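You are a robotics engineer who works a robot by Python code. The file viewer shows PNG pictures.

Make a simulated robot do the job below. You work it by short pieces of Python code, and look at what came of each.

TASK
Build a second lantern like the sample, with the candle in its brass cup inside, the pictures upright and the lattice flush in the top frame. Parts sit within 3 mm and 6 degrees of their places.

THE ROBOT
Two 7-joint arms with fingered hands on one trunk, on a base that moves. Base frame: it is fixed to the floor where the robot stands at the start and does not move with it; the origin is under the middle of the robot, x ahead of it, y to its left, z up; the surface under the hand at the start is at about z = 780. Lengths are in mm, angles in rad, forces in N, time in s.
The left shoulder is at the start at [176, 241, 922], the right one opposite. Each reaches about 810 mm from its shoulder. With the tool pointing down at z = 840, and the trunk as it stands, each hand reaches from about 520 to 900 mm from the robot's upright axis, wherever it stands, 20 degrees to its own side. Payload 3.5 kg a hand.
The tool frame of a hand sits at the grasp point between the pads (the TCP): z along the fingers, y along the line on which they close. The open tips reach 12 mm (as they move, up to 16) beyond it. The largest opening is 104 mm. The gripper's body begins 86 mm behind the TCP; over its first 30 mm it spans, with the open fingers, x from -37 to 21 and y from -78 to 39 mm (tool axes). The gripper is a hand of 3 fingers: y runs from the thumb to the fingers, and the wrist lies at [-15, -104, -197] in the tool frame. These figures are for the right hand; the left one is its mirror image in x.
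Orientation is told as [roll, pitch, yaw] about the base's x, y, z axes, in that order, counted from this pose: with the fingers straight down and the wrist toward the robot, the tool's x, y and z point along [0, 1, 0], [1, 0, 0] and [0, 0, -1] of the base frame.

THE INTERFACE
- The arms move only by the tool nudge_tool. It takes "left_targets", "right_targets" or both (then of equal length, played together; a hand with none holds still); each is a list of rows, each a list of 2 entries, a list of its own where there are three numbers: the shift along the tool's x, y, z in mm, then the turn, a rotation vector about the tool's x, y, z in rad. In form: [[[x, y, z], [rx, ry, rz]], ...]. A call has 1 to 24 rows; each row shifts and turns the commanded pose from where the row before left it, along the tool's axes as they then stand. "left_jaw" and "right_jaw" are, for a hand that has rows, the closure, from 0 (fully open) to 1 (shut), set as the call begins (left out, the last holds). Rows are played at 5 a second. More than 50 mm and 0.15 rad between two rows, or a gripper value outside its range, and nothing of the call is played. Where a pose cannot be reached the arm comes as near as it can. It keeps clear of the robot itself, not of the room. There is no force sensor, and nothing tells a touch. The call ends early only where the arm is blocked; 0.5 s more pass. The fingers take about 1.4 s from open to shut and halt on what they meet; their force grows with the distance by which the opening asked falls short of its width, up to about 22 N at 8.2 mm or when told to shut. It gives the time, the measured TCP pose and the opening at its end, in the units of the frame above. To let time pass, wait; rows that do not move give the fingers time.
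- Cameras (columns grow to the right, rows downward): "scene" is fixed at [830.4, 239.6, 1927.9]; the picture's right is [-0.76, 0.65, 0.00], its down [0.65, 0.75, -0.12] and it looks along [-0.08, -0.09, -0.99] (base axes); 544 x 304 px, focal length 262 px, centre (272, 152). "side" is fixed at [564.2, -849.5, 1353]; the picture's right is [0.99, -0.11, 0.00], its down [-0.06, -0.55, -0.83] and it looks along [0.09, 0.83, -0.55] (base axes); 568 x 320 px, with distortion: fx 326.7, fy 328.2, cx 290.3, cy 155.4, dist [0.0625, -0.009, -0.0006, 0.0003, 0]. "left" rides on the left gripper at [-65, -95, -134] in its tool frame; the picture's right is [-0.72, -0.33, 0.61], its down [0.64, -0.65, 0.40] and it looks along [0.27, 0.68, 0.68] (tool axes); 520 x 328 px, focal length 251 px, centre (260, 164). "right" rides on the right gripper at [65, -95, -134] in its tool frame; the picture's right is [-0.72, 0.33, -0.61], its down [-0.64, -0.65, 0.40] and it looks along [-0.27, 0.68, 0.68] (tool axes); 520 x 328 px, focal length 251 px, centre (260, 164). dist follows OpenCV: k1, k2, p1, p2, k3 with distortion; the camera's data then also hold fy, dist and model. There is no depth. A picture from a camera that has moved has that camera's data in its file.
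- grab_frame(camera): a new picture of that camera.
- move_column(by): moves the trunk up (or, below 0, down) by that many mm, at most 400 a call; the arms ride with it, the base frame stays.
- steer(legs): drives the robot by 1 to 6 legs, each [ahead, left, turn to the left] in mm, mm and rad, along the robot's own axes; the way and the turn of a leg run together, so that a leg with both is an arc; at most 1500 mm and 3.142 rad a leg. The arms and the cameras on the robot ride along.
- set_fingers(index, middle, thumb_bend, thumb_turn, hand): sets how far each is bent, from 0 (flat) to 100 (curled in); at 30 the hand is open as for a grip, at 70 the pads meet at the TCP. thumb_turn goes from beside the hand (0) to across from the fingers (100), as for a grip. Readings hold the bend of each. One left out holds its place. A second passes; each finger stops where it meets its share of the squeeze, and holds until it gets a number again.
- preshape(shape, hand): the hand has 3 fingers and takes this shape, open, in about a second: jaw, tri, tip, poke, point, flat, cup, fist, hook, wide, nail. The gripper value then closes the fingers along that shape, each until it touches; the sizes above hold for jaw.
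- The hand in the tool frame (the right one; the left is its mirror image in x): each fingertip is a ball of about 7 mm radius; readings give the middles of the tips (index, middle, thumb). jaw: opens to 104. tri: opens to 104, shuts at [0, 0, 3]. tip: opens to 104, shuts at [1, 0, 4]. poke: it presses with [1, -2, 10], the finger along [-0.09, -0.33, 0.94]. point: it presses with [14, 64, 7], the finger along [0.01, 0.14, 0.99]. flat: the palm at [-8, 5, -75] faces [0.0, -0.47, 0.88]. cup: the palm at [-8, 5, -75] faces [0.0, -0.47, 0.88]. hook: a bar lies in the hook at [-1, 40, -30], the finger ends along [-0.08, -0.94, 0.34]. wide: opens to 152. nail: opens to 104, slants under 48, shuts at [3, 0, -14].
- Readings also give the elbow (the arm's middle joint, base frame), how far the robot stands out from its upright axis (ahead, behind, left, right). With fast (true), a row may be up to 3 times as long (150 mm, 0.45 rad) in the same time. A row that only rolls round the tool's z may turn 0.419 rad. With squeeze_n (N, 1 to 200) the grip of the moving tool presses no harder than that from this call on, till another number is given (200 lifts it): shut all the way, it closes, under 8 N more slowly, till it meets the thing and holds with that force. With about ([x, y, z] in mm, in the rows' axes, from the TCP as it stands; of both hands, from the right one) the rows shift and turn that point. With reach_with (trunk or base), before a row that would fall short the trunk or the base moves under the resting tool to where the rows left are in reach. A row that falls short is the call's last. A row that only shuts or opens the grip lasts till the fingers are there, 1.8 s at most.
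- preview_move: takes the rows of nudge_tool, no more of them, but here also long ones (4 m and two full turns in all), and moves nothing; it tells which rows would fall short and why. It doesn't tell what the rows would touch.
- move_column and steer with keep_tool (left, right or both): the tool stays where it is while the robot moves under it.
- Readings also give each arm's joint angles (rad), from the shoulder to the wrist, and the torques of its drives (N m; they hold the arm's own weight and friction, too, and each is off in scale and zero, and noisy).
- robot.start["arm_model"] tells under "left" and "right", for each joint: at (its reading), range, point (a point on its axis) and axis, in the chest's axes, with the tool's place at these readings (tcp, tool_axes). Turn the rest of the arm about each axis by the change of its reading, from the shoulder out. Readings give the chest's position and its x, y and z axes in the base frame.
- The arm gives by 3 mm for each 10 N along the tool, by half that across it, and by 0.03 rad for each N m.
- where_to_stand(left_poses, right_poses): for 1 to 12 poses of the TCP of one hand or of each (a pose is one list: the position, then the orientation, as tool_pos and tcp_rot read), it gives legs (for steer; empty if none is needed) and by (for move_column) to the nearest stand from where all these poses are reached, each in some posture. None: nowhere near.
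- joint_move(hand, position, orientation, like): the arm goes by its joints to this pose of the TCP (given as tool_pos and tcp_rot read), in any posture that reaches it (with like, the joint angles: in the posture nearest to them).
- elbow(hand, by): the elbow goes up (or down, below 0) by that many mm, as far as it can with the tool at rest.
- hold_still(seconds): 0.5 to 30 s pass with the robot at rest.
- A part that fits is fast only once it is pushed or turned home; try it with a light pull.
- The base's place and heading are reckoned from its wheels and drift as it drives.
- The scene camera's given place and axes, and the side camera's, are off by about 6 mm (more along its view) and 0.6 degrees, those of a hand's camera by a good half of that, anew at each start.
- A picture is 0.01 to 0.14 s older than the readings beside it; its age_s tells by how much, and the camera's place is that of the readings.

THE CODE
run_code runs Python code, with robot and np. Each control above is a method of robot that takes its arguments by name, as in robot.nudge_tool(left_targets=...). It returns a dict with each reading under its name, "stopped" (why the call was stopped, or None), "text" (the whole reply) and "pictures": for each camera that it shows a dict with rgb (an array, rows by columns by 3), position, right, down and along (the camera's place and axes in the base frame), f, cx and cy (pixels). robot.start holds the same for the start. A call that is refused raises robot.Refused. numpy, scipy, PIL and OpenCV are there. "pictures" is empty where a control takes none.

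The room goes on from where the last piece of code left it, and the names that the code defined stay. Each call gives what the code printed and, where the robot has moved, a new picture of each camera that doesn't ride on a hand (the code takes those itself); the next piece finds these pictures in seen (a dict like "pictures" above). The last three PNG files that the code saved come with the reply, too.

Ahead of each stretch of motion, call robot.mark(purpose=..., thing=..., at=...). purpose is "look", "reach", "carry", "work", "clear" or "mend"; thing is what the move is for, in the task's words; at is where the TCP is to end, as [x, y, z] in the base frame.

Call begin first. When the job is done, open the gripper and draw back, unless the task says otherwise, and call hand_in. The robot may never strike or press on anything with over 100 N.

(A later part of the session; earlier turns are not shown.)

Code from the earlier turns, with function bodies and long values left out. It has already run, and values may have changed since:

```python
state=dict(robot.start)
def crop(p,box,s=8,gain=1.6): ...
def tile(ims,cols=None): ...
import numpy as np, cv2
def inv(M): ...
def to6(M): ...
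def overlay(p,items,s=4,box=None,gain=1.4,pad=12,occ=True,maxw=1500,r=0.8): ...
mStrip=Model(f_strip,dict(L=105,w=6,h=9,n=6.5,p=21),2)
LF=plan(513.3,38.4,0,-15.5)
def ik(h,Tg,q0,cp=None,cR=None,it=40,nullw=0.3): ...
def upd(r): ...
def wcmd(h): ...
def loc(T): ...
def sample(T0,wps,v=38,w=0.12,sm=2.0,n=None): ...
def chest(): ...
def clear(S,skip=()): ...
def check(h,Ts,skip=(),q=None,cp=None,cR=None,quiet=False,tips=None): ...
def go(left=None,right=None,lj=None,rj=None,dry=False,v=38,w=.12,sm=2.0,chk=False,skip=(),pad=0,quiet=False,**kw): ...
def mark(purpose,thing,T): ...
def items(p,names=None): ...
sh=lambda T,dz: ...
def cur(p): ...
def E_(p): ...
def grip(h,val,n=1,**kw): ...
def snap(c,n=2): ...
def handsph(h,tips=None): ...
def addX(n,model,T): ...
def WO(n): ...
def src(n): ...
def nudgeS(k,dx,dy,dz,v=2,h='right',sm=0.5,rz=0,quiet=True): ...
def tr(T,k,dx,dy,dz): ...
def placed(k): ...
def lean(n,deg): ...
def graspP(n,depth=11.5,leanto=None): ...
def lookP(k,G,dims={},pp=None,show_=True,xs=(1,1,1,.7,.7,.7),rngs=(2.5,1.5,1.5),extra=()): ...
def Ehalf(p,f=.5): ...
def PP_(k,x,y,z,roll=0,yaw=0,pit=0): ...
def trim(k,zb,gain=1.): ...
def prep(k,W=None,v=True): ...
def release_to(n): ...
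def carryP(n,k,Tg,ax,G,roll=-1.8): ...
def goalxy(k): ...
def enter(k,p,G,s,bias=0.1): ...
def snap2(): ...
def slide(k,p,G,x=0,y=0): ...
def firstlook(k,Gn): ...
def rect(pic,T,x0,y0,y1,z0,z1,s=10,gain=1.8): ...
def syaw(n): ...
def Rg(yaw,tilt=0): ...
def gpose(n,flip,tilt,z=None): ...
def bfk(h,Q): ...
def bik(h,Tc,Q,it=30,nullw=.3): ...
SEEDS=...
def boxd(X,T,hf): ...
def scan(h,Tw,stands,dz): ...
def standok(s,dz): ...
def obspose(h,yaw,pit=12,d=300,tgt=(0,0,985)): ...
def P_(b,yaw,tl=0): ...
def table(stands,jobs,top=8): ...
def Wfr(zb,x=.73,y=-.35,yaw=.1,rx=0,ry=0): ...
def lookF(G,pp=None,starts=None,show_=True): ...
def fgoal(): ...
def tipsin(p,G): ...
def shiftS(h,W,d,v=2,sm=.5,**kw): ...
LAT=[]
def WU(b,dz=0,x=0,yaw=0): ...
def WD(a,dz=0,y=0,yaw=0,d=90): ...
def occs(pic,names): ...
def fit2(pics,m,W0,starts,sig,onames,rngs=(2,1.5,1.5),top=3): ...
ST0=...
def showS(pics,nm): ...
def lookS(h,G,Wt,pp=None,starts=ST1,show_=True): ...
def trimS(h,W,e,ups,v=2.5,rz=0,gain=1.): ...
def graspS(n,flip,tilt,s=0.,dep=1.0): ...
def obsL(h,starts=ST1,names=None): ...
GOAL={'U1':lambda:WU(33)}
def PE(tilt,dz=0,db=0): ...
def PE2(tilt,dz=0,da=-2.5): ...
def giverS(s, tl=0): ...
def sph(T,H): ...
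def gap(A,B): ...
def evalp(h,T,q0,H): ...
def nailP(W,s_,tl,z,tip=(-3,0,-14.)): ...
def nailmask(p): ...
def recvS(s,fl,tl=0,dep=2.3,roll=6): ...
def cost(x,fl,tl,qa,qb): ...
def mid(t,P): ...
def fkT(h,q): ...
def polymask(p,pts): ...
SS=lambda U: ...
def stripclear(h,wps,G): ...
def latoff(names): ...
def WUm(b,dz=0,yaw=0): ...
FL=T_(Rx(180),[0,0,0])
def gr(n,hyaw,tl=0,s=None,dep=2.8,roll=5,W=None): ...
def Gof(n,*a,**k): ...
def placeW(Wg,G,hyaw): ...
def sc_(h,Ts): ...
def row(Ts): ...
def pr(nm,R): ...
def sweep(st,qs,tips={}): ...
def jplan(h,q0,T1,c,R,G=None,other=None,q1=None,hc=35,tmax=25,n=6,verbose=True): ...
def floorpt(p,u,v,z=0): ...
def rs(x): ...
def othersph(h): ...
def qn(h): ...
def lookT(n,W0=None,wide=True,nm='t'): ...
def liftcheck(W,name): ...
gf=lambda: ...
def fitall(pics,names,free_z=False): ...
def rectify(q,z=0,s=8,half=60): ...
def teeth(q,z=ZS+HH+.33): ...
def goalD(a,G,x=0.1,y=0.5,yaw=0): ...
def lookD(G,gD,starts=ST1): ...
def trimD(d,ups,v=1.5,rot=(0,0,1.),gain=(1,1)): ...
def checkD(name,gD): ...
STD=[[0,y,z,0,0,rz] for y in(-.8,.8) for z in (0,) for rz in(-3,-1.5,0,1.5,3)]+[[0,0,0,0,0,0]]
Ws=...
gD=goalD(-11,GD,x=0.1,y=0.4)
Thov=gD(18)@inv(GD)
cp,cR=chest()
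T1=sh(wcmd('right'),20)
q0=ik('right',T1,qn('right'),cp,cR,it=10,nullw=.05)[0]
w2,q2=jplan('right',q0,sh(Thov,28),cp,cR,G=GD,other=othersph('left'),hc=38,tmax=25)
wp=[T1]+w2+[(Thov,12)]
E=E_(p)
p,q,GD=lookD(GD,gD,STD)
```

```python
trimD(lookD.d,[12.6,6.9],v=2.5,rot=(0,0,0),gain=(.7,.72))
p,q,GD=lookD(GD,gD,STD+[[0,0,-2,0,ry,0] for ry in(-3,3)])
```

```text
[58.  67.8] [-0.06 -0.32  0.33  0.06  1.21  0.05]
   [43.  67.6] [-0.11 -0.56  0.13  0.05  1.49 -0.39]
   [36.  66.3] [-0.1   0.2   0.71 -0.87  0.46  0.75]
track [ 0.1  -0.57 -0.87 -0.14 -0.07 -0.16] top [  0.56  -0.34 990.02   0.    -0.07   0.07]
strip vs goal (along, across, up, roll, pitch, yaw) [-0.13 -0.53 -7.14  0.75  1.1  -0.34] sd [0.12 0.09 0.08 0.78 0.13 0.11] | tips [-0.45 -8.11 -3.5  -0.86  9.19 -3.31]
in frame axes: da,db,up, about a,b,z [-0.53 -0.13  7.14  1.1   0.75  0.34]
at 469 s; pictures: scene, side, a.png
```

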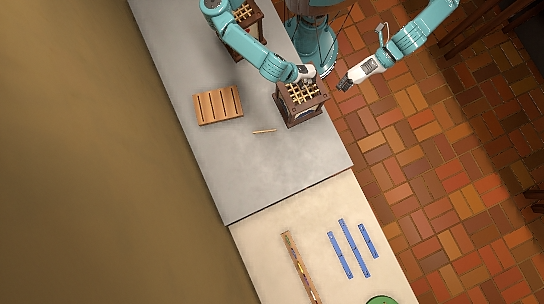

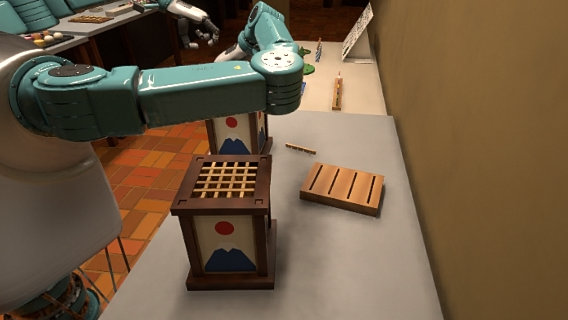

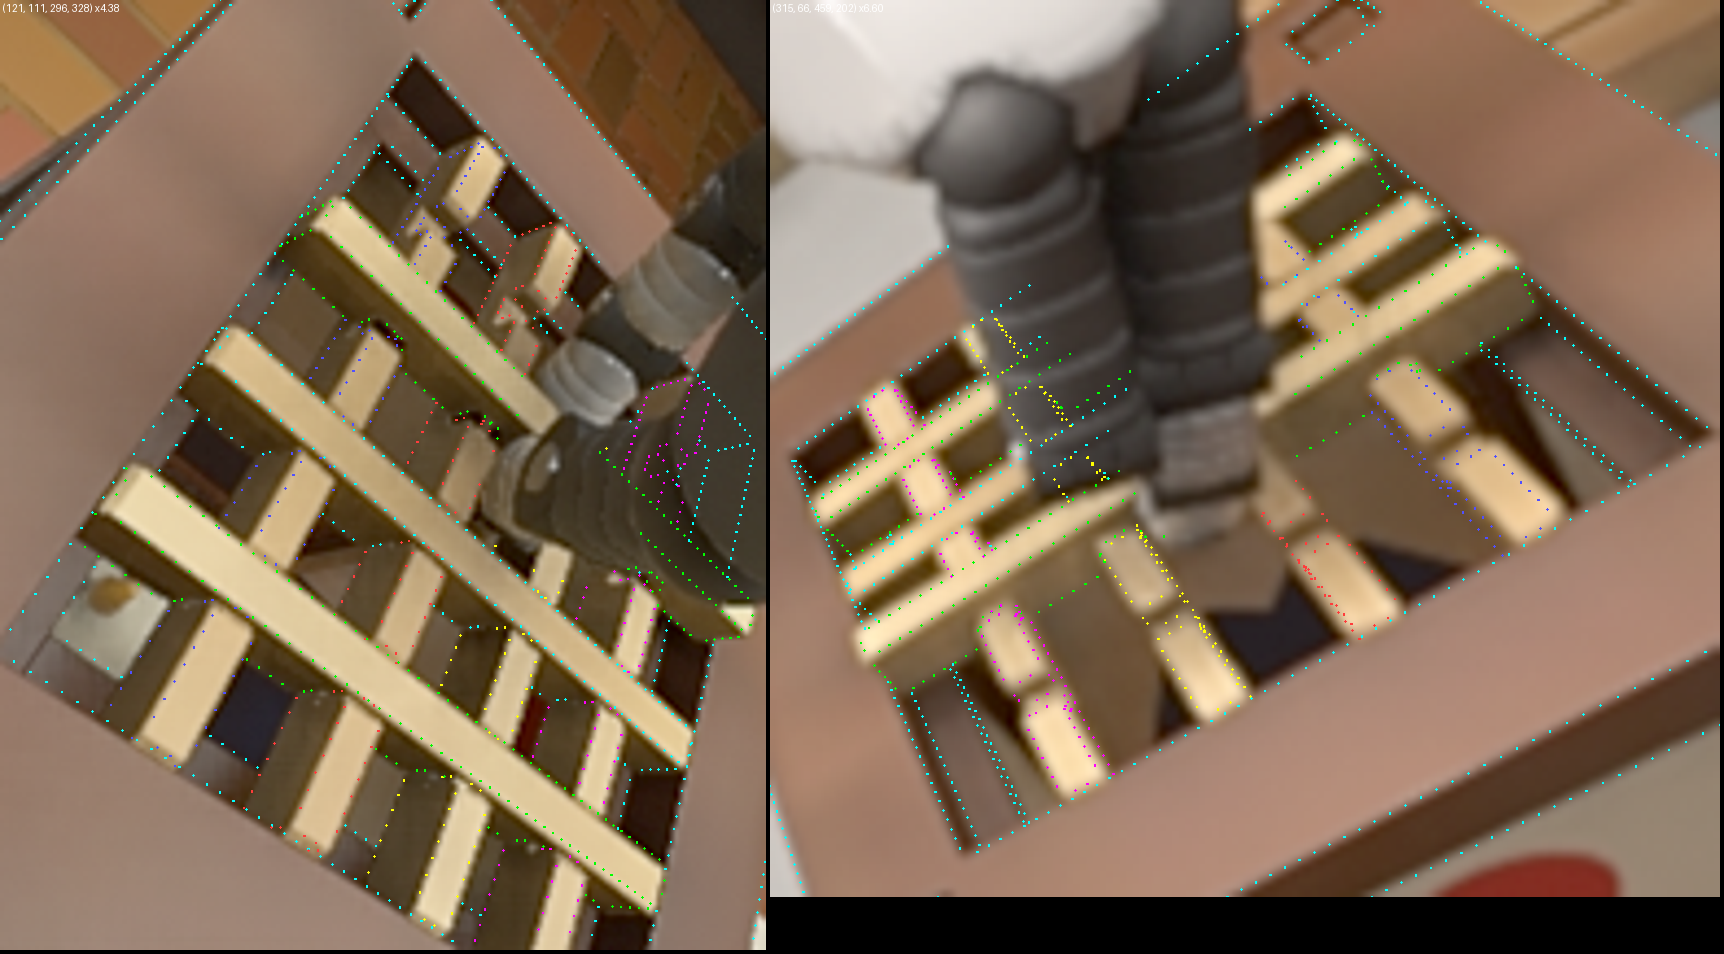

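```python
trimD(lookD.d,[6.9,3.9],v=1.5,rot=(0,0,0),gain=(.7,.8))
p,q,GD=lookD(GD,gD,STD+[[0,0,-1.5,0,ry,0] for ry in(-2,0,2)])
```

```text
[48.7 57.4] [ 0.22 -0.05  0.04 -0.08  0.5  -0.01]
   [38.8 56.1] [ 0.07 -0.26 -0.19 -0.04  0.88 -0.34]
   [33.9 56.4] [ 0.32  0.29  0.23 -0.86  0.05  0.47]
track [-0.15 -1.44 -0.95 -0.12 -0.03 -0.18] top [  0.46  -0.12 990.08  -0.01  -0.08   0.06]
strip vs goal (along, across, up, roll, pitch, yaw) [ 0.17  0.78 -3.9   0.66  1.57 -0.37] sd [0.14 0.1  0.09 0.8  0.14 0.12] | tips [-0.65 -8.06 -3.55 -1.06  9.25 -3.35]
in frame axes: da,db,up, about a,b,z [0.78 0.17 3.9  1.57 0.66 0.37]
at 470 s; pictures: scene, side, a.png
```

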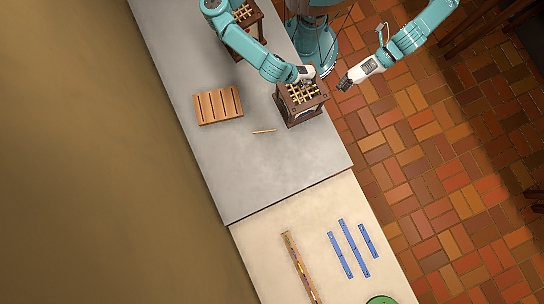

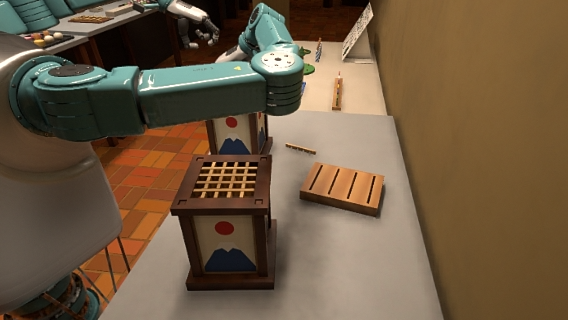

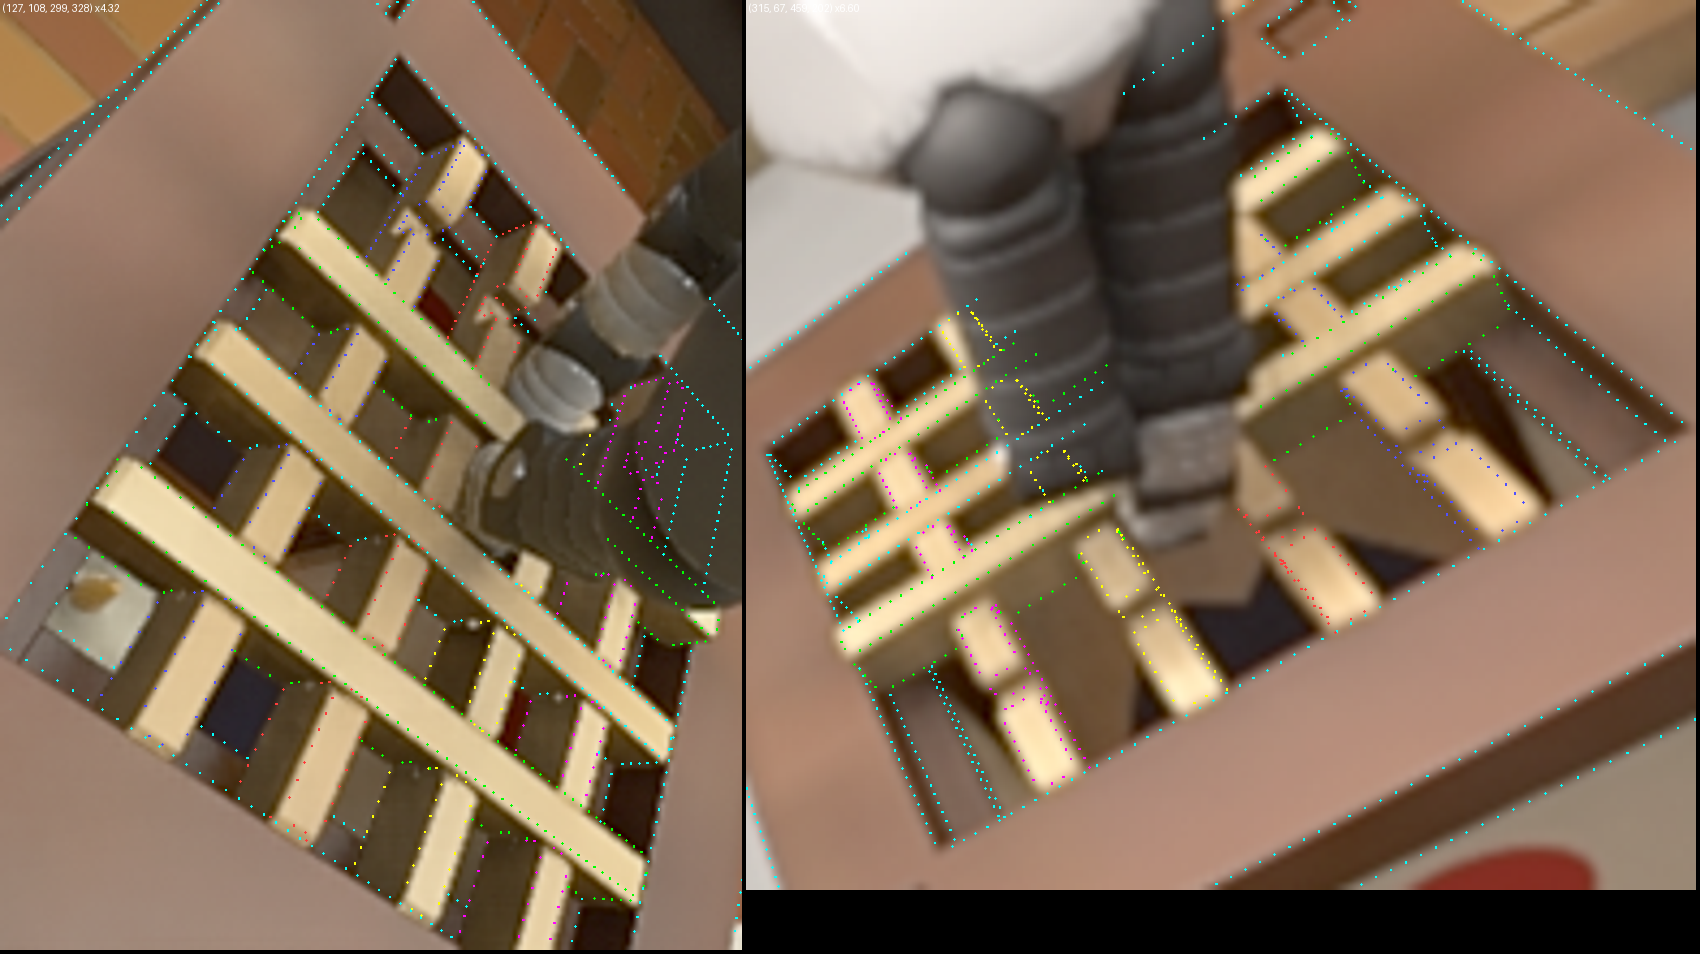

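```python
T=wcmd('right').copy(); T[:3,3]+=LF[:3,:3]@np.array([-.8,0,0])
mark('clear','third notch-down lattice strip',sh(T,30))
go(right=[(T,.6)],rj=0.94,sm=.5,pad=2)
print(np.array(state['right_fingertips']).ravel())
p=snap('right',3); q=snap('left',3)
tile([crop(p,(127,108,299,328),4,1.2),crop(q,(315,66,459,202),6,1.0)]).save('b.png')
go(right=[(sh(T,6),2.5),(sh(T,30),12)],sm=.7)
p,q=checkD('D3',gD); teeth(q)
```

```text
right at [ -7.88  -1.8  995.1 ] rpy [-11.97  -2.92 177.76] err(tool) [ 0.71 -1.7  -0.95 -0.11  0.   -0.19] open 5.9 q [ 1.7   0.97 -1.38  1.56  2.11 -1.27 -1.26] elb [ 178. -300. 1147.]
[  0.7  10.2   4.1  -7.8  -4.3 -48.4  -0.2 -11.7   3.3]
right at [  -9.05   -0.87 1024.2 ] rpy [-11.97  -2.92 177.7 ] err(tool) [ 0.05 -0.53  0.17 -0.1  -0.   -0.13] open 7.2 q [ 1.75  0.95 -1.35  1.54  2.13 -1.33 -1.22] elb [ 177. -296. 1154.]
top [  0.72  -0.29 989.96  -0.01  -0.07   0.14]
   [84.2 61.6] [-0.65  0.58 -0.36 -0.52  0.29  0.55]
   [84.1 57.1] [-0.61  0.59 -0.31 -0.75 -0.32  0.28]
   [44.  55.6] [-0.35  0.21 -0.85 -0.8   0.72 -0.26]
D3 da,db,up, about a,b,z [ 0.58 -0.65  0.69  0.29 -0.52 -0.55]
33 b off [0.38 0.38 0.46 0.5  0.64] w 7.13 at a=-33,-11,11,33: [0.37 0.44 0.5  0.57]
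11 b off [ 0.46  0.5   0.49  0.4  -2.22] w 6.92 at a=-33,-11,11,33: [ 0.78  0.22 -0.34 -0.91]
-11 b off [ 0.15  0.16  0.15 -2.4   2.62] w 5.74 at a=-33,-11,11,33: [-0.24  0.01  0.26  0.5 ]
-33 b off [0.27 0.28 0.33 0.33 0.36] w 6.95 at a=-33,-11,11,33: [0.28 0.3  0.33 0.35]
at 474 s; pictures: scene, side, b.png, a.png, c.png
```

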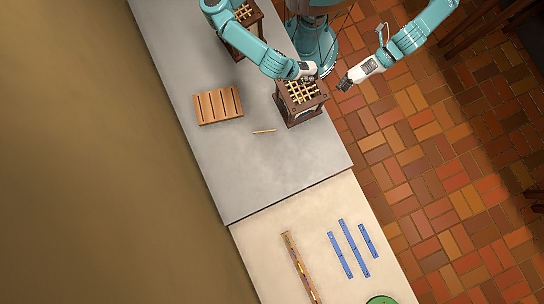

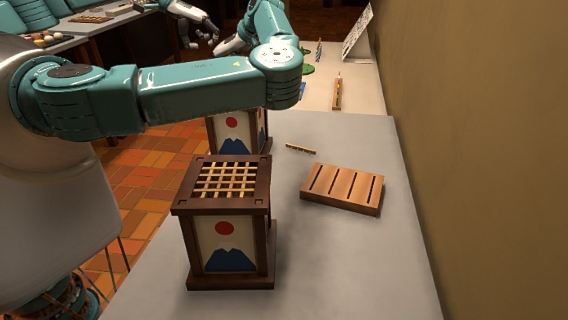

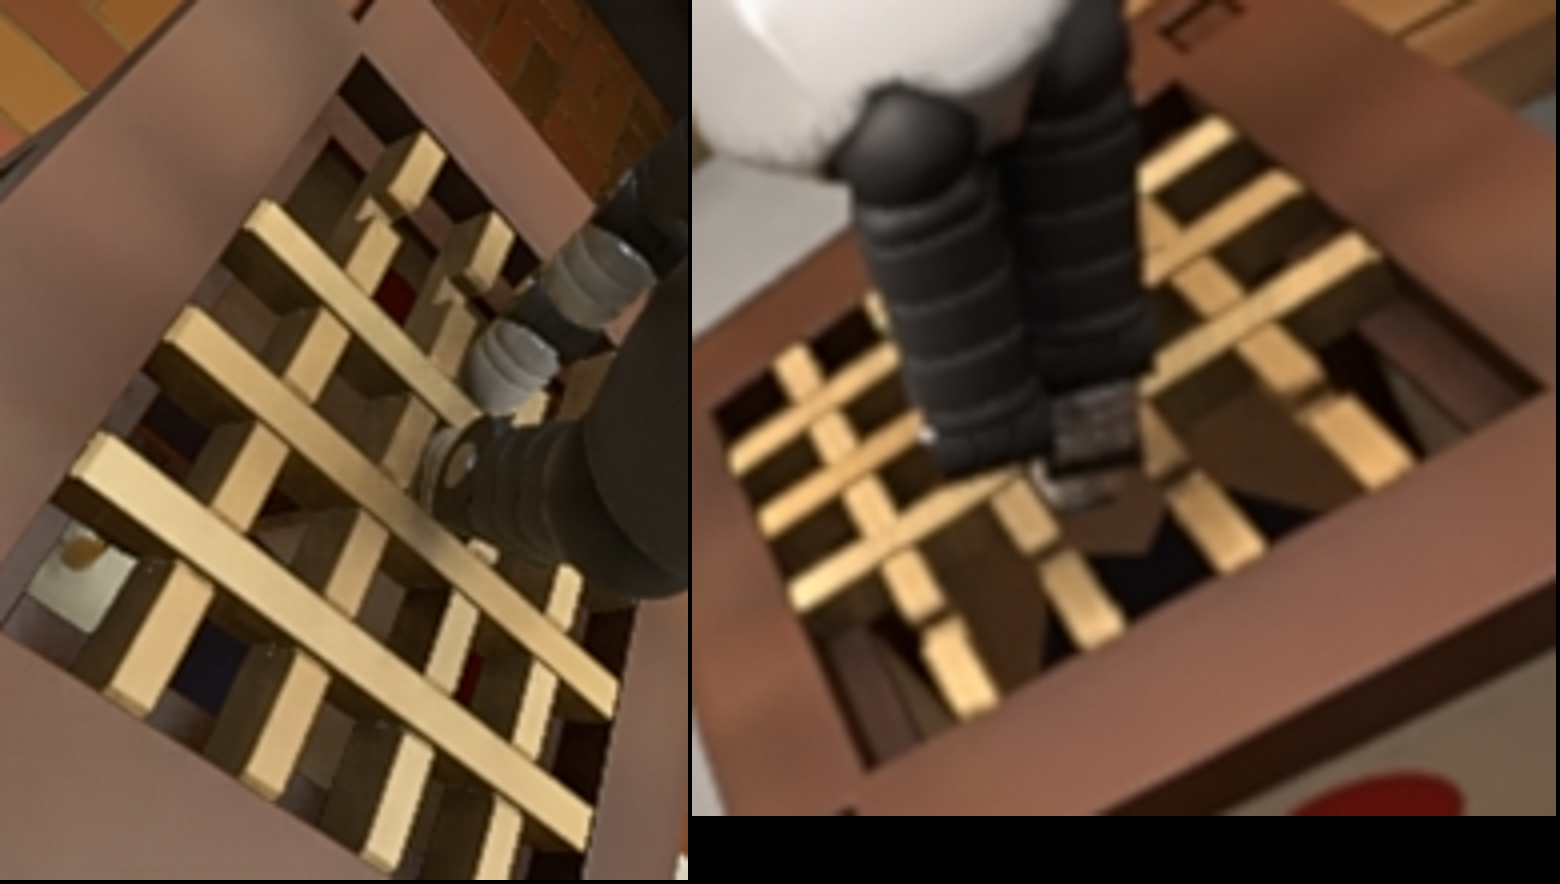

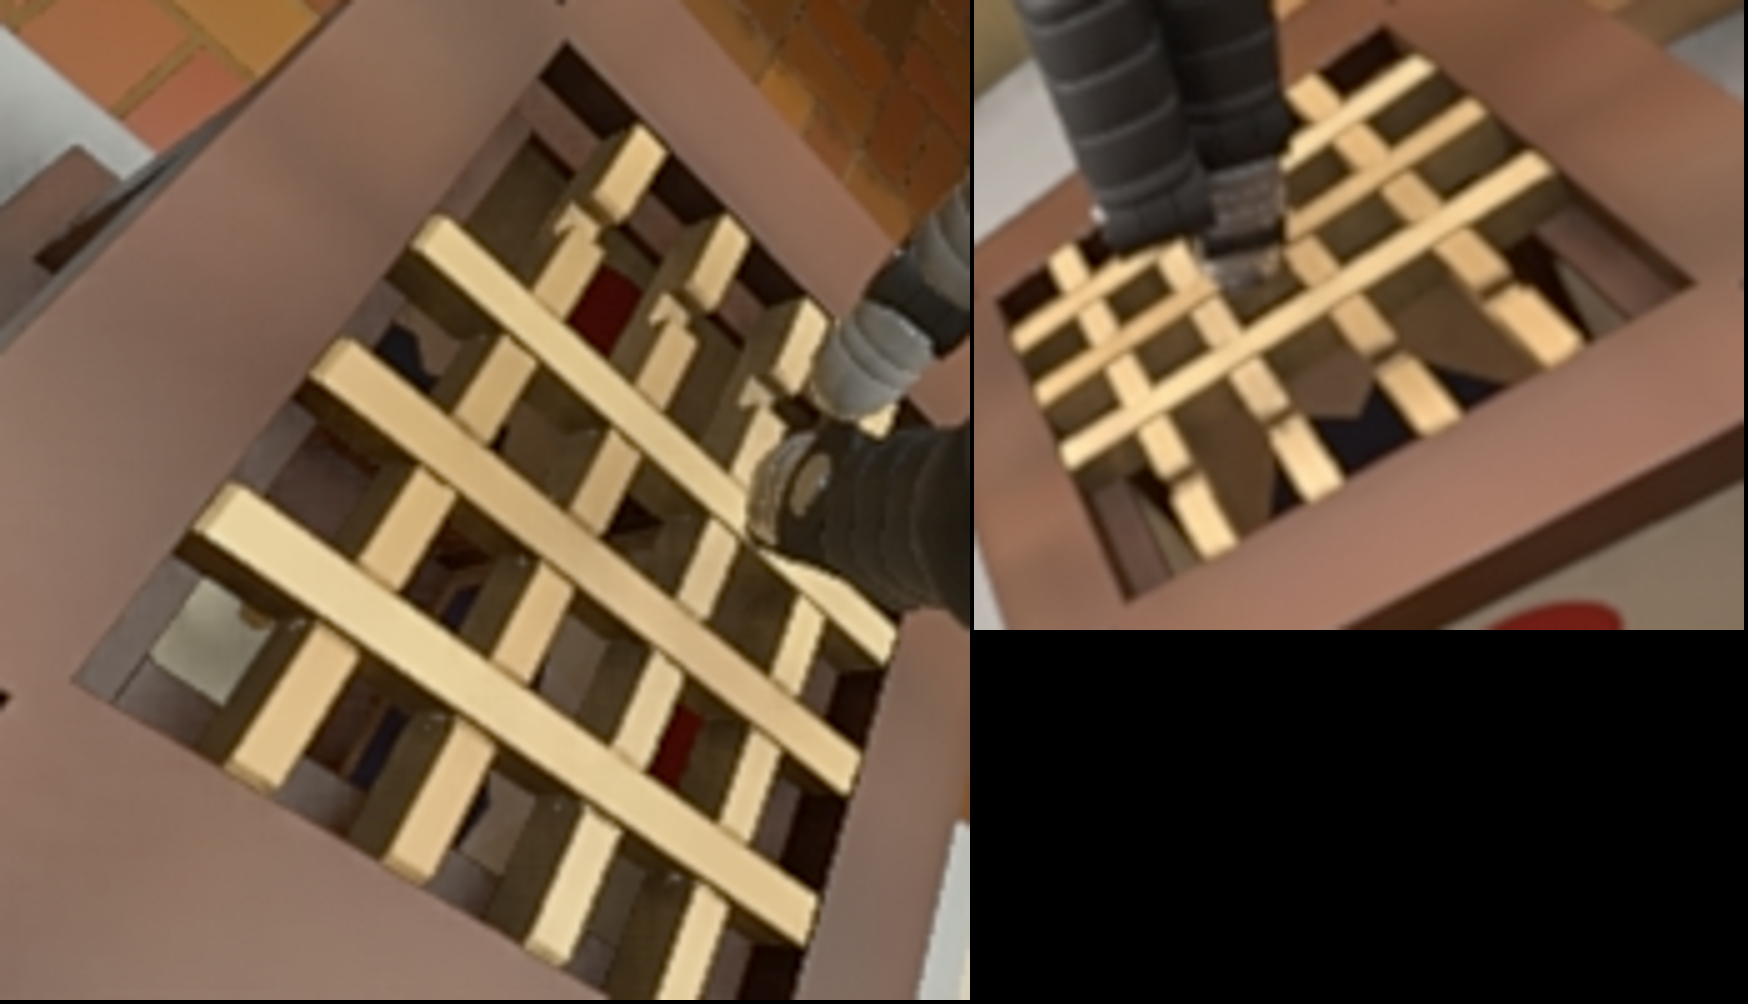

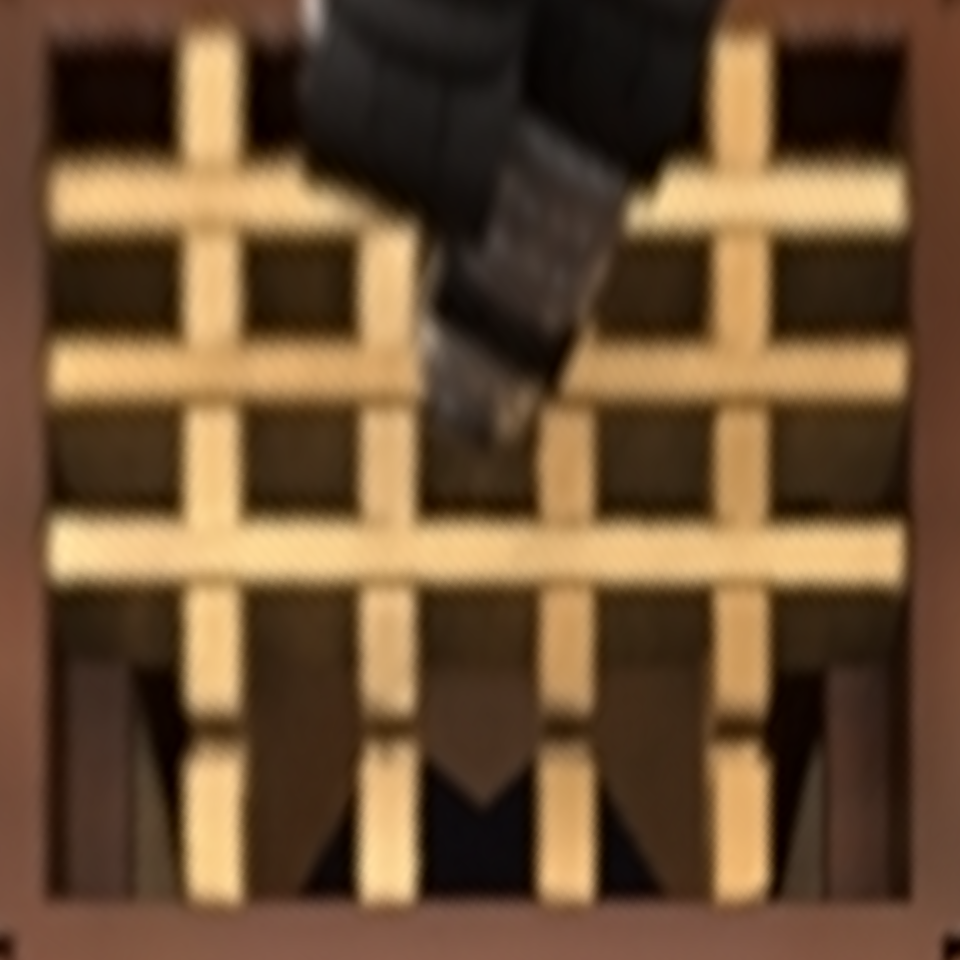

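```python
LAT.append('D3'); GOAL['D3']=gD
cp,cR=chest(); ol=othersph('left')
T1=sh(wcmd('right'),12); q0=ik('right',T1,qn('right'),cp,cR,it=10,nullw=.05)[0]
for yw,tl in[(72,0),(72,6),(72,10),(72,14),(72,18),(252,0),(252,-10)]:
    Tg=gr('s3',yw,tl,roll=2,dep=1.8)
    cands=[ik('right',Tg,s,cp,cR,it=40,nullw=.2) for s in [q0]+list(SEEDS)]; cands=[x for x in cands if x[1]<2]
    print('--',yw,tl,len(cands))
    if not cands: continue
    cands.sort(key=lambda x:np.abs(x[0]-q0).sum()-6*min(x[2].min(),.3))
    check('right',[Tg,sh(Tg,32)],q=cands[0][0])
    G0=inv(Tg)@WO('s3'); g_=goalD(-33,G0,y=.2); Tp=g_(3.8)@inv(G0)
    qq,al=check('right',sample(wcmd('right'),[sh(Tp,25),Tp]),skip=('lantern',)); print('gap to left',min(gap(a,ol) for a in al))
```

```text
-- 72 0 4
right 2 rows ikerr 0 margin (np.float64(0.94), 3, 0) q [ 1.48  1.05 -1.61  1.44  0.99 -0.73  0.79] elb [ 189. -326. 1101.] {('table', 'hand'): (2, 0, 12), ('sample', 'arm'): (30, 0, 0), ('lantern', 'hand'): (-15, 1, 7)}
right 5 rows ikerr 0 margin (np.float64(0.53), 6, 3) q [ 1.73  0.79 -1.41  1.37  2.16 -1.46 -1.2 ] elb [ 151. -253. 1150.] {}
gap to left 59.34944192282957
-- 72 6 5
right 2 rows ikerr 0 margin (np.float64(0.91), 3, 0) q [ 1.49  1.07 -1.64  1.41  1.14 -0.63  0.71] elb [ 191. -332. 1103.] {('table', 'hand'): (2, 0, 20), ('sample', 'arm'): (32, 0, 1), ('lantern', 'hand'): (-1, 1, 7)}
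right 6 rows ikerr 0 margin (np.float64(0.44), 6, 4) q [ 1.75  0.72 -1.44  1.25  2.2  -1.55 -1.18] elb [ 137. -236. 1152.] {}
gap to left 51.769031092556446
-- 72 10 5
right 2 rows ikerr 0 margin (np.float64(0.88), 3, 0) q [ 1.5   1.08 -1.66  1.38  1.27 -0.57  0.63] elb [ 193. -334. 1105.] {('table', 'hand'): (2, 0, 20), ('sample', 'arm'): (32, 0, 1), ('lantern', 'hand'): (9, 1, 7)}
right 6 rows ikerr 0 margin (np.float64(0.38), 6, 4) q [ 1.76  0.67 -1.46  1.16  2.23 -1.62 -1.18] elb [ 126. -225. 1154.] {}
gap to left 47.07095602970436
-- 72 14 5
right 2 rows ikerr 0 margin (np.float64(0.87), 3, 0) q [ 1.5   1.09 -1.68  1.34  1.43 -0.51  0.53] elb [ 193. -337. 1105.] {('table', 'hand'): (2, 0, 20), ('sample', 'arm'): (31, 0, 1), ('lantern', 'hand'): (19, 1, 7)}
right 7 rows ikerr 0 margin (np.float64(0.32), 6, 5) q [ 1.77  0.62 -1.49  1.06  2.26 -1.68 -1.18] elb [ 115. -214. 1155.] {}
gap to left 42.98031468263325
-- 72 18 5
right 2 rows ikerr 0 margin (np.float64(0.87), 3, 1) q [ 1.5   1.09 -1.69  1.3   1.61 -0.47  0.39] elb [ 194. -338. 1104.] {('table', 'hand'): (2, 0, 20), ('sample', 'arm'): (29, 0, 1), ('lantern', 'hand'): (29, 1, 7)}
right 7 rows ikerr 0 margin (np.float64(0.25), 6, 5) q [ 1.77  0.56 -1.52  0.96  2.29 -1.74 -1.18] elb [ 102. -203. 1156.] {}
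gap to left 39.17672132990262
-- 252 0 0
-- 252 -10 0
at 474 s; pictures: none, as the robot has not moved
```

```python
TL=15.5
Tg=gr('s3',72,TL,roll=2,dep=1.8)
w1,q1=jplan('right',q0,sh(Tg,30),cp,cR,other=ol,hc=38,tmax=30)
go(right=[T1]+w1+[Tg],dry=True)
for T in sample(wcmd('right'),[T1]+w1+[Tg]):
    S=sph(T,handsph('right')); c_=clear(S); print(loc(T)[:3,3].round(0),{k:round(v.min()) for k,v in c_.items() if v.min()<45})
```

```text
q1 [ 1.49  1.09 -1.68  1.32  1.49 -0.49  0.48] min hand/arm/body/other/margin [ 35.  59. 240.  73.  70.] [(38, 38, 1044), (94, 51, 1038), (148, 39, 1009), (184, 25, 959), (198, 30, 894)]
right 20 rows ikerr 0 margin (np.float64(0.67), 6, 0) q [ 1.42  1.05 -1.66  1.26  1.51 -0.44  0.44] elb [ 188. -330. 1089.] {('lantern', 'hand'): (22, 19, 7), ('sample', 'arm'): (29, 19, 1), ('table', 'hand'): (2, 19, 20)}
arm-arm 75.0
every row is in reach
[  -8.    1. 1030.] {'lantern': 28}
[   0.    7. 1036.] {'lantern': 35}
[  13.   18. 1040.] {'lantern': 39}
[  27.   29. 1042.] {'lantern': 41}
[  42.   38. 1043.] {'lantern': 41}
[  58.   43. 1042.] {'lantern': 40}
[  75.   47. 1040.] {'lantern': 38}
[  92.   49. 1037.] {'lantern': 36}
[ 109.   47. 1030.] {'lantern': 35}
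[ 127.   44. 1021.] {'lantern': 41}
[ 143.   40. 1010.] {}
[158.  35. 995.] {}
[171.  30. 977.] {}
[183.  27. 955.] {}
[191.  27. 928.] {}
[194.  31. 897.] {}
[192.  39. 864.] {'lantern': 39}
[187.  47. 829.] {'table': 37, 'lantern': 26}
[185.  51. 804.] {'table': 12, 'lantern': 23}
[185.  51. 794.] {'table': 2, 'lantern': 22}
at 474 s; pictures: scene, side
```

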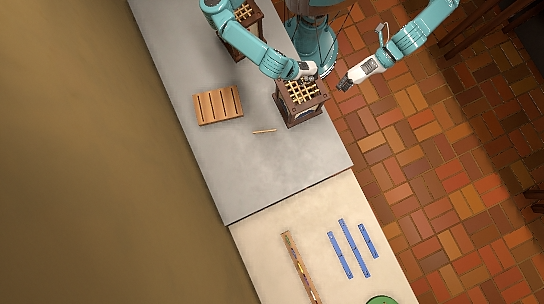

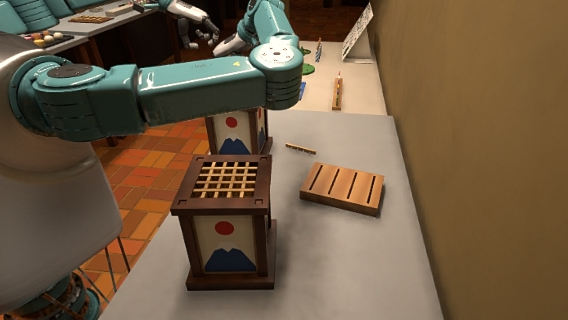

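```python
mark('reach','last notch-down lattice strip',Tg)
go(right=[T1]+w1[:-1],rj=0.82,w=.11)
qq,al=check('right',sample(wcmd('right'),[w1[-1],Tg]))
cs=min(clear(a)['sample'].min() for a in al); print('sample clearance',cs)
if cs>18:
    go(right=[(w1[-1],25)],w=.11)
    check('right',[wcmd('right'),Tg])
    P,W=lookT('s3')
```

```text
right at [198.45  29.04 894.1 ] rpy [12.78 -1.66 80.18] err(tool) [-0.36 -0.82 -0.38 -0.18 -0.16 -0.07] open 17.6 q [ 1.59  1.19 -1.59  1.38  1.67 -0.7   0.16] elb [ 205. -359. 1128.]
right 5 rows ikerr 0 margin (np.float64(0.9), 3, 3) q [ 1.41  1.05 -1.66  1.26  1.5  -0.43  0.45] elb [ 189. -330. 1089.] {('sample', 'arm'): (29, 4, 1), ('lantern', 'hand'): (22, 4, 7), ('table', 'hand'): (2, 4, 20)}
sample clearance 29.377336895197615
right at [186.51  52.48 823.9 ] rpy [15.3  -1.78 71.7 ] err(tool) [-1.06  1.75 -0.23  0.25 -0.2  -0.33] open 17.6 q [ 1.52  1.09 -1.71  1.32  1.51 -0.49  0.46] elb [ 196. -336. 1104.]
right 2 rows ikerr 0 margin (np.float64(0.86), 3, 0) q [ 1.45  1.05 -1.71  1.26  1.53 -0.42  0.44] elb [ 188. -329. 1092.] {('sample', 'arm'): (31, 1, 1), ('lantern', 'hand'): (22, 0, 7), ('table', 'hand'): (2, 1, 20)}
   [74.1] [-1.18 -0.51 -0.   -0.    0.   -0.06]
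   [66.3] [-3.38 -0.54  0.   -0.   -0.   -0.12]
   [52.7] [ 5.26 -0.56  0.   -0.   -0.   -0.13]
open [  1.52  16.61  33.97   1.96 -17.21  33.96] closed [ 0.87  8.12 33.76  1.57 -7.91 34.17]
at 479 s; pictures: scene, side, a.png
```

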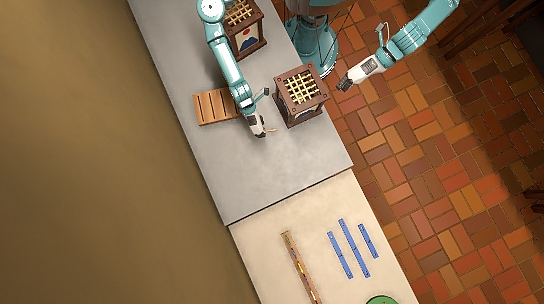

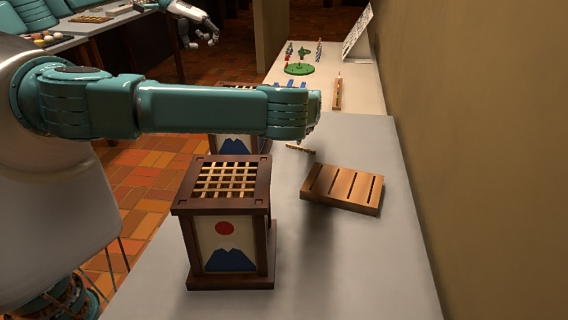

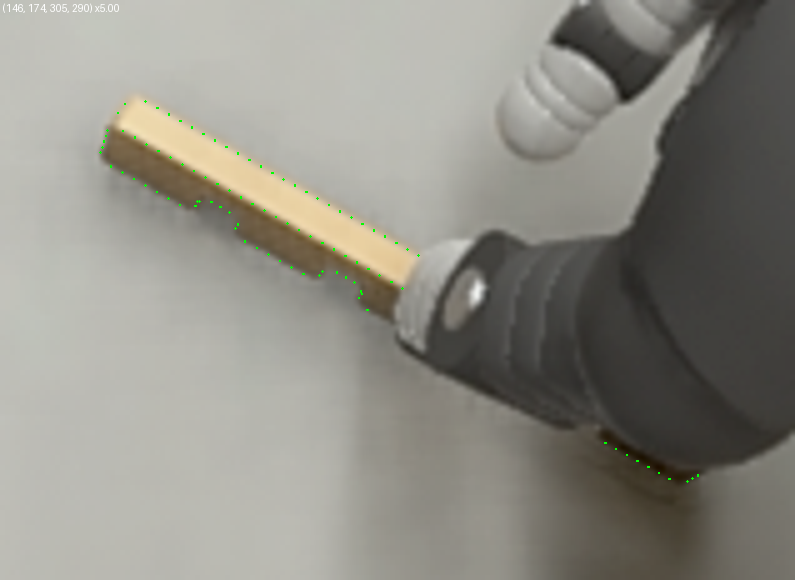

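```python
Tg=E_(P)@gr('s3',72,TL,W=W,dep=1.8,roll=2); print(to6(inv(wcmd('right'))@Tg))
go(right=[(sh(Tg,8),10),(Tg,4)],sm=1.5)
P,W=lookT('s3',W,False)
```

```text
[-6.54 -1.08 29.62 -0.16  0.18  0.22]
right at [184.32  51.39 793.6 ] rpy [15.58 -2.06 71.13] err(tool) [-0.93  0.09 -0.27 -0.02 -0.11 -0.08] open 17.6 q [ 1.45  1.05 -1.71  1.26  1.51 -0.42  0.46] elb [ 189. -328. 1090.]
   [77.2] [ 0.06  0.7   0.01 -0.    0.   -0.21]
   [32.7] [ 0.05 -0.47  0.04  0.    0.   -1.63]
open [  0.43  17.02   3.93   0.45 -16.81   3.79] closed [-0.32  8.53  3.69  0.17 -7.5   4.04]
at 480 s; pictures: scene, side, a.png
```

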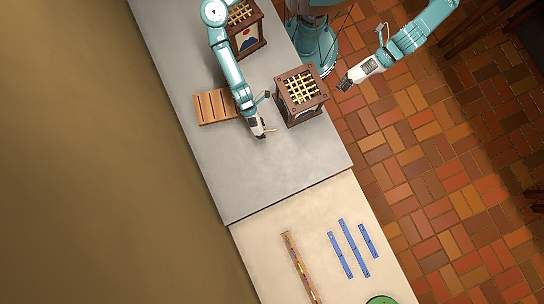

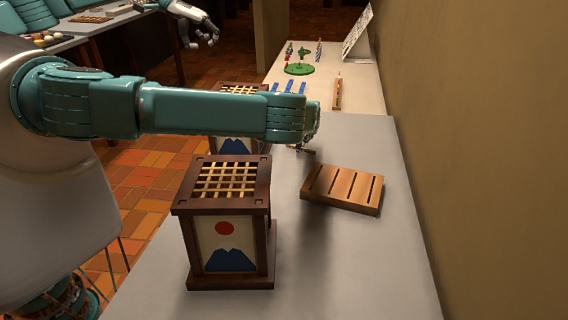

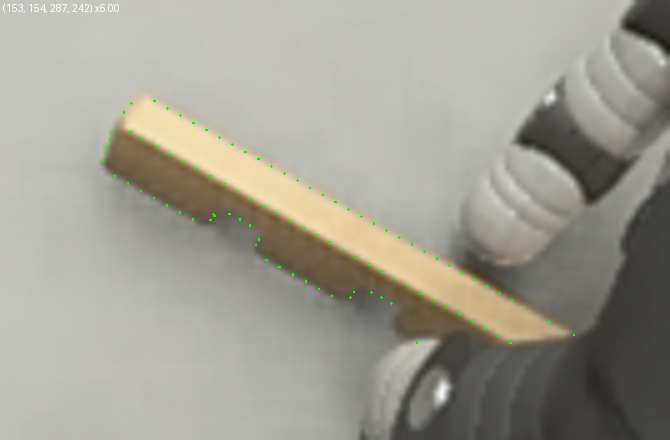

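```python
grip('right',1.0,squeeze_n=3)
G0=inv(cur(P))@W; mark('carry','last notch-down lattice strip',goalD(-33,G0,y=.2)(3.8)@inv(G0))
F=W if W[2,2]>0 else W@FL
p=snap('right',5); print(tipsin(p,inv(cur(p))@F).ravel())
Ws=fit2([p],mStrip,W,[[0,y,0,rx,0,rz] for y in(-1.5,0,1.5) for rx in(-5,0,5) for rz in(-2,0,2)],(1.5,2,.3,4,.5,2),[],top=3); addX('t','strip',Ws)
print(tipsin(p,inv(cur(p))@Ws@FL).ravel())
overlay(p,items(p,['t']),5,gain=1.4,pad=20).save('b.png')
```

```text
right at [184.34  51.29 793.7 ] rpy [15.58 -2.06 71.13] err(tool) [-0.96  0.01 -0.38 -0.02 -0.11 -0.08] open 1.8 q [ 1.45  1.05 -1.71  1.26  1.51 -0.42  0.46] elb [ 189. -328. 1090.]
tips [  0.9   7.4   4.   -9.1  -2.9 -50.5   0.1  -9.3   3.1] bend [68.0, 95.0, 69.0, 100.0]
[-0.27  7.82  4.33  0.44 -8.91  4.38]
   [68.7] [ 0.73 -0.48  0.04 -2.09 -0.08 -3.8 ]
   [28.7] [ 0.43 -0.03  0.02  1.54  0.26 -1.72]
   [28.] [ 0.34 -0.45  0.16  2.99  0.16 -1.98]
[-0.52  7.23  4.63 -0.92 -9.5   4.07]
at 482 s; pictures: scene, side, b.png
```

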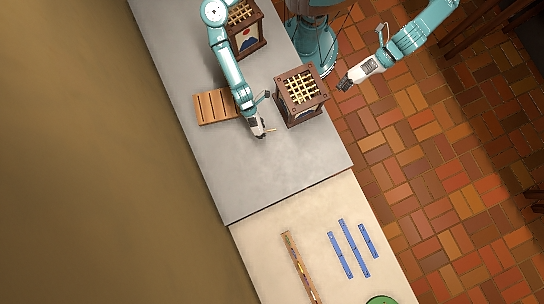

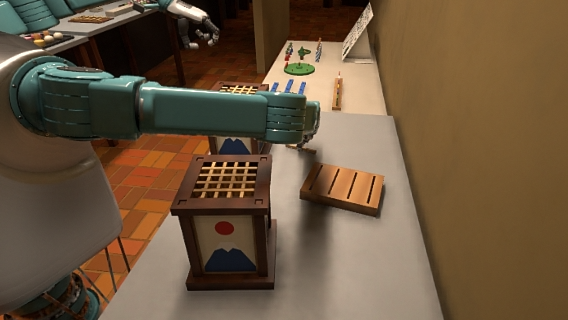

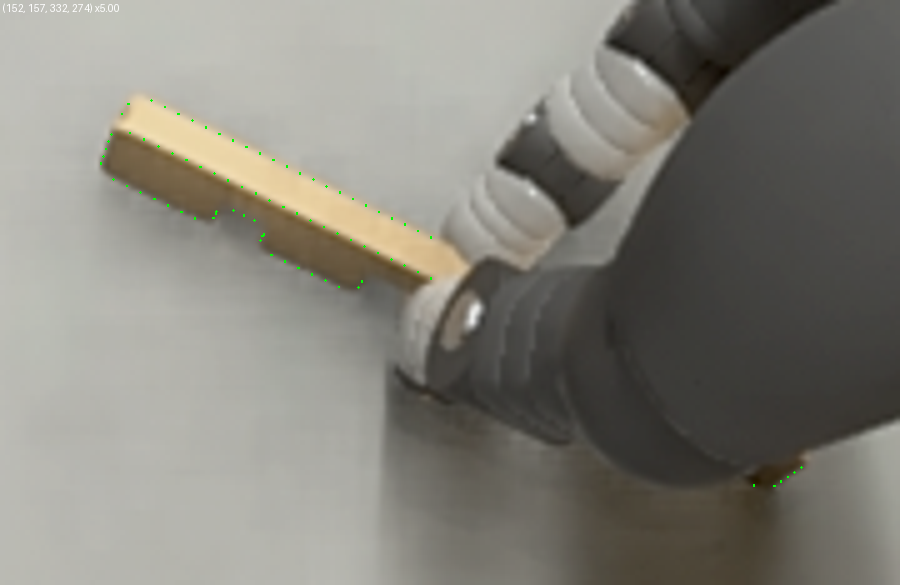

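```python
GD=liftcheck(Ws,'s3'); print(np.array(state['right_fingertips']).ravel(), to6(GD))
gD=goalD(-33,GD,x=0.15,y=0.2)
Thov=gD(18)@inv(GD); print(to6(loc(Thov)))
cp,cR=chest(); T1=sh(wcmd('right'),20); q0=ik('right',T1,qn('right'),cp,cR,it=10,nullw=.05)[0]
w2,q2=jplan('right',q0,sh(Thov,28),cp,cR,G=GD,other=othersph('left'),hc=38,tmax=30)
wp=[T1]+w2+[(Thov,12)]
stripclear('right',wp,GD); go(right=wp,dry=True,v=28,w=.1)
```

```text
[-0.52  7.23  4.63 -0.92 -9.5   4.07]
right at [183.85  52.4  811.8 ] rpy [15.58 -2.06 71.13] err(tool) [-0.14  0.9  -0.22 -0.02 -0.11 -0.08] open 0.3 q [ 1.48  1.07 -1.7   1.3   1.49 -0.46  0.48] elb [ 189. -334. 1101.]
   [72.9] [-0.26 -0.04  0.23  0.98  0.54  1.21]
   [72.6] [-0.19  0.11  0.09  1.05 -0.06  0.87]
   [72.2] [-0.28 -0.16  0.59  0.72  0.29  1.26]
[-0.37  7.26  4.74 -0.41 -9.48  4.47] [182.76  52.78 804.06  -1.09  -0.26 -15.27]
[  0.9   7.4   4.   -8.7  -3.1 -51.8   0.1  -9.3   3.1] [ -1.1   -0.07   7.94 -24.59  -5.56 175.03]
[ -31.73    0.95 1009.93  114.   -120.28   12.83]
q1 [ 1.86  0.6  -1.53  1.    2.35 -1.73 -1.11] min hand/arm/body/other/margin [ 35.  58. 225.  56.  35.] [(199, 73, 903), (193, 73, 974), (168, 58, 1027), (123, 40, 1052), (53, 23, 1051)]
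[26, 49, 55, 57, 53, 47, 39, 35, 33, 35, 38, 41, 41, 42, 41, 40, 38, 35, 29, 18, 9, 6]
right 26 rows ikerr 0 margin (np.float64(0.26), 6, 22) q [ 1.78  0.61 -1.47  1.03  2.29 -1.7  -1.12] elb [ 114. -214. 1159.] {('table', 'hand'): (27, 0, 12), ('sample', 'arm'): (43, 0, 1), ('lantern', 'hand'): (9, 25, 20)}
arm-arm 35.0
every row is in reach
at 483 s; pictures: scene, side, a.png
```

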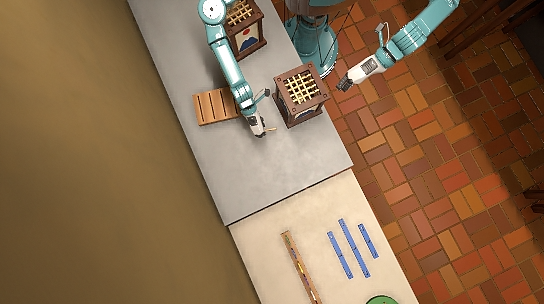

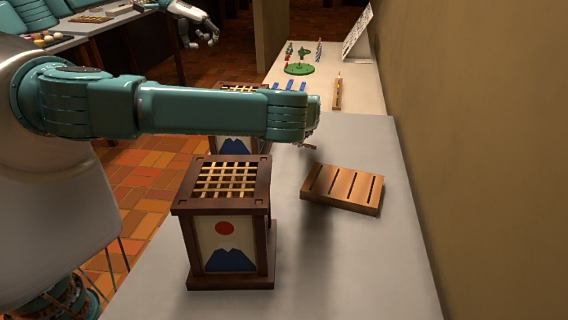

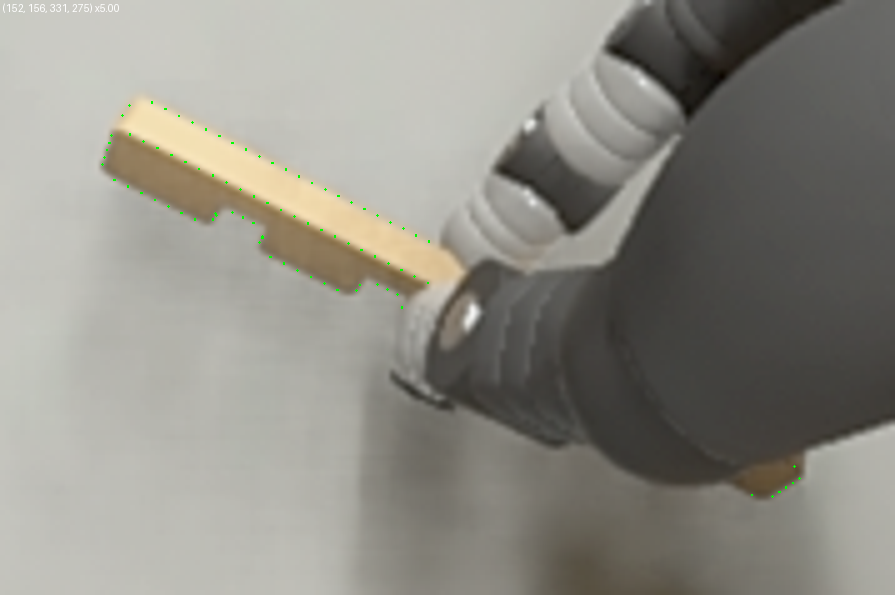

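```python
pa=snap('right',6)
upd(robot.hold_still(seconds=2))
pb=snap('right',6)
for pp in(pa,pb):
    Wx=fit2([pp],mStrip,cur(pp)@GD,[[0,y,z,0,0,rz] for y in(-.7,.7) for z in(-.7,.7) for rz in(-2,0,2)],(1.5,1.5,1.5,3,1.5,2),[],top=2); print(tipsin(pp,inv(cur(pp))@Wx@FL).ravel())
print(np.array(state['right_fingertips']).ravel(),state['right_bend'])
tile([crop(pa,(160,165,320,265),6,1.3),crop(pb,(160,165,320,265),6,1.3)]).save('a.png')
```

```text
[72.8] [ 0.04  0.12 -0.16  0.15 -0.33 -0.2 ]
   [72.4] [-0.02 -0.16  0.4  -0.1  -0.06  0.13]
[-0.41  7.39  4.56 -0.51 -9.35  4.33]
   [72.9] [ 0.03  0.07 -0.06  0.12 -0.34 -0.17]
   [72.3] [-0.03 -0.17  0.43 -0.11  0.    0.2 ]
[-0.41  7.34  4.66 -0.5  -9.4   4.43]
[  0.9   7.4   4.   -8.7  -3.1 -51.8   0.1  -9.3   3.1] [68.0, 96.0, 70.0, 100.0]
at 485 s; pictures: scene, side, a.png
```

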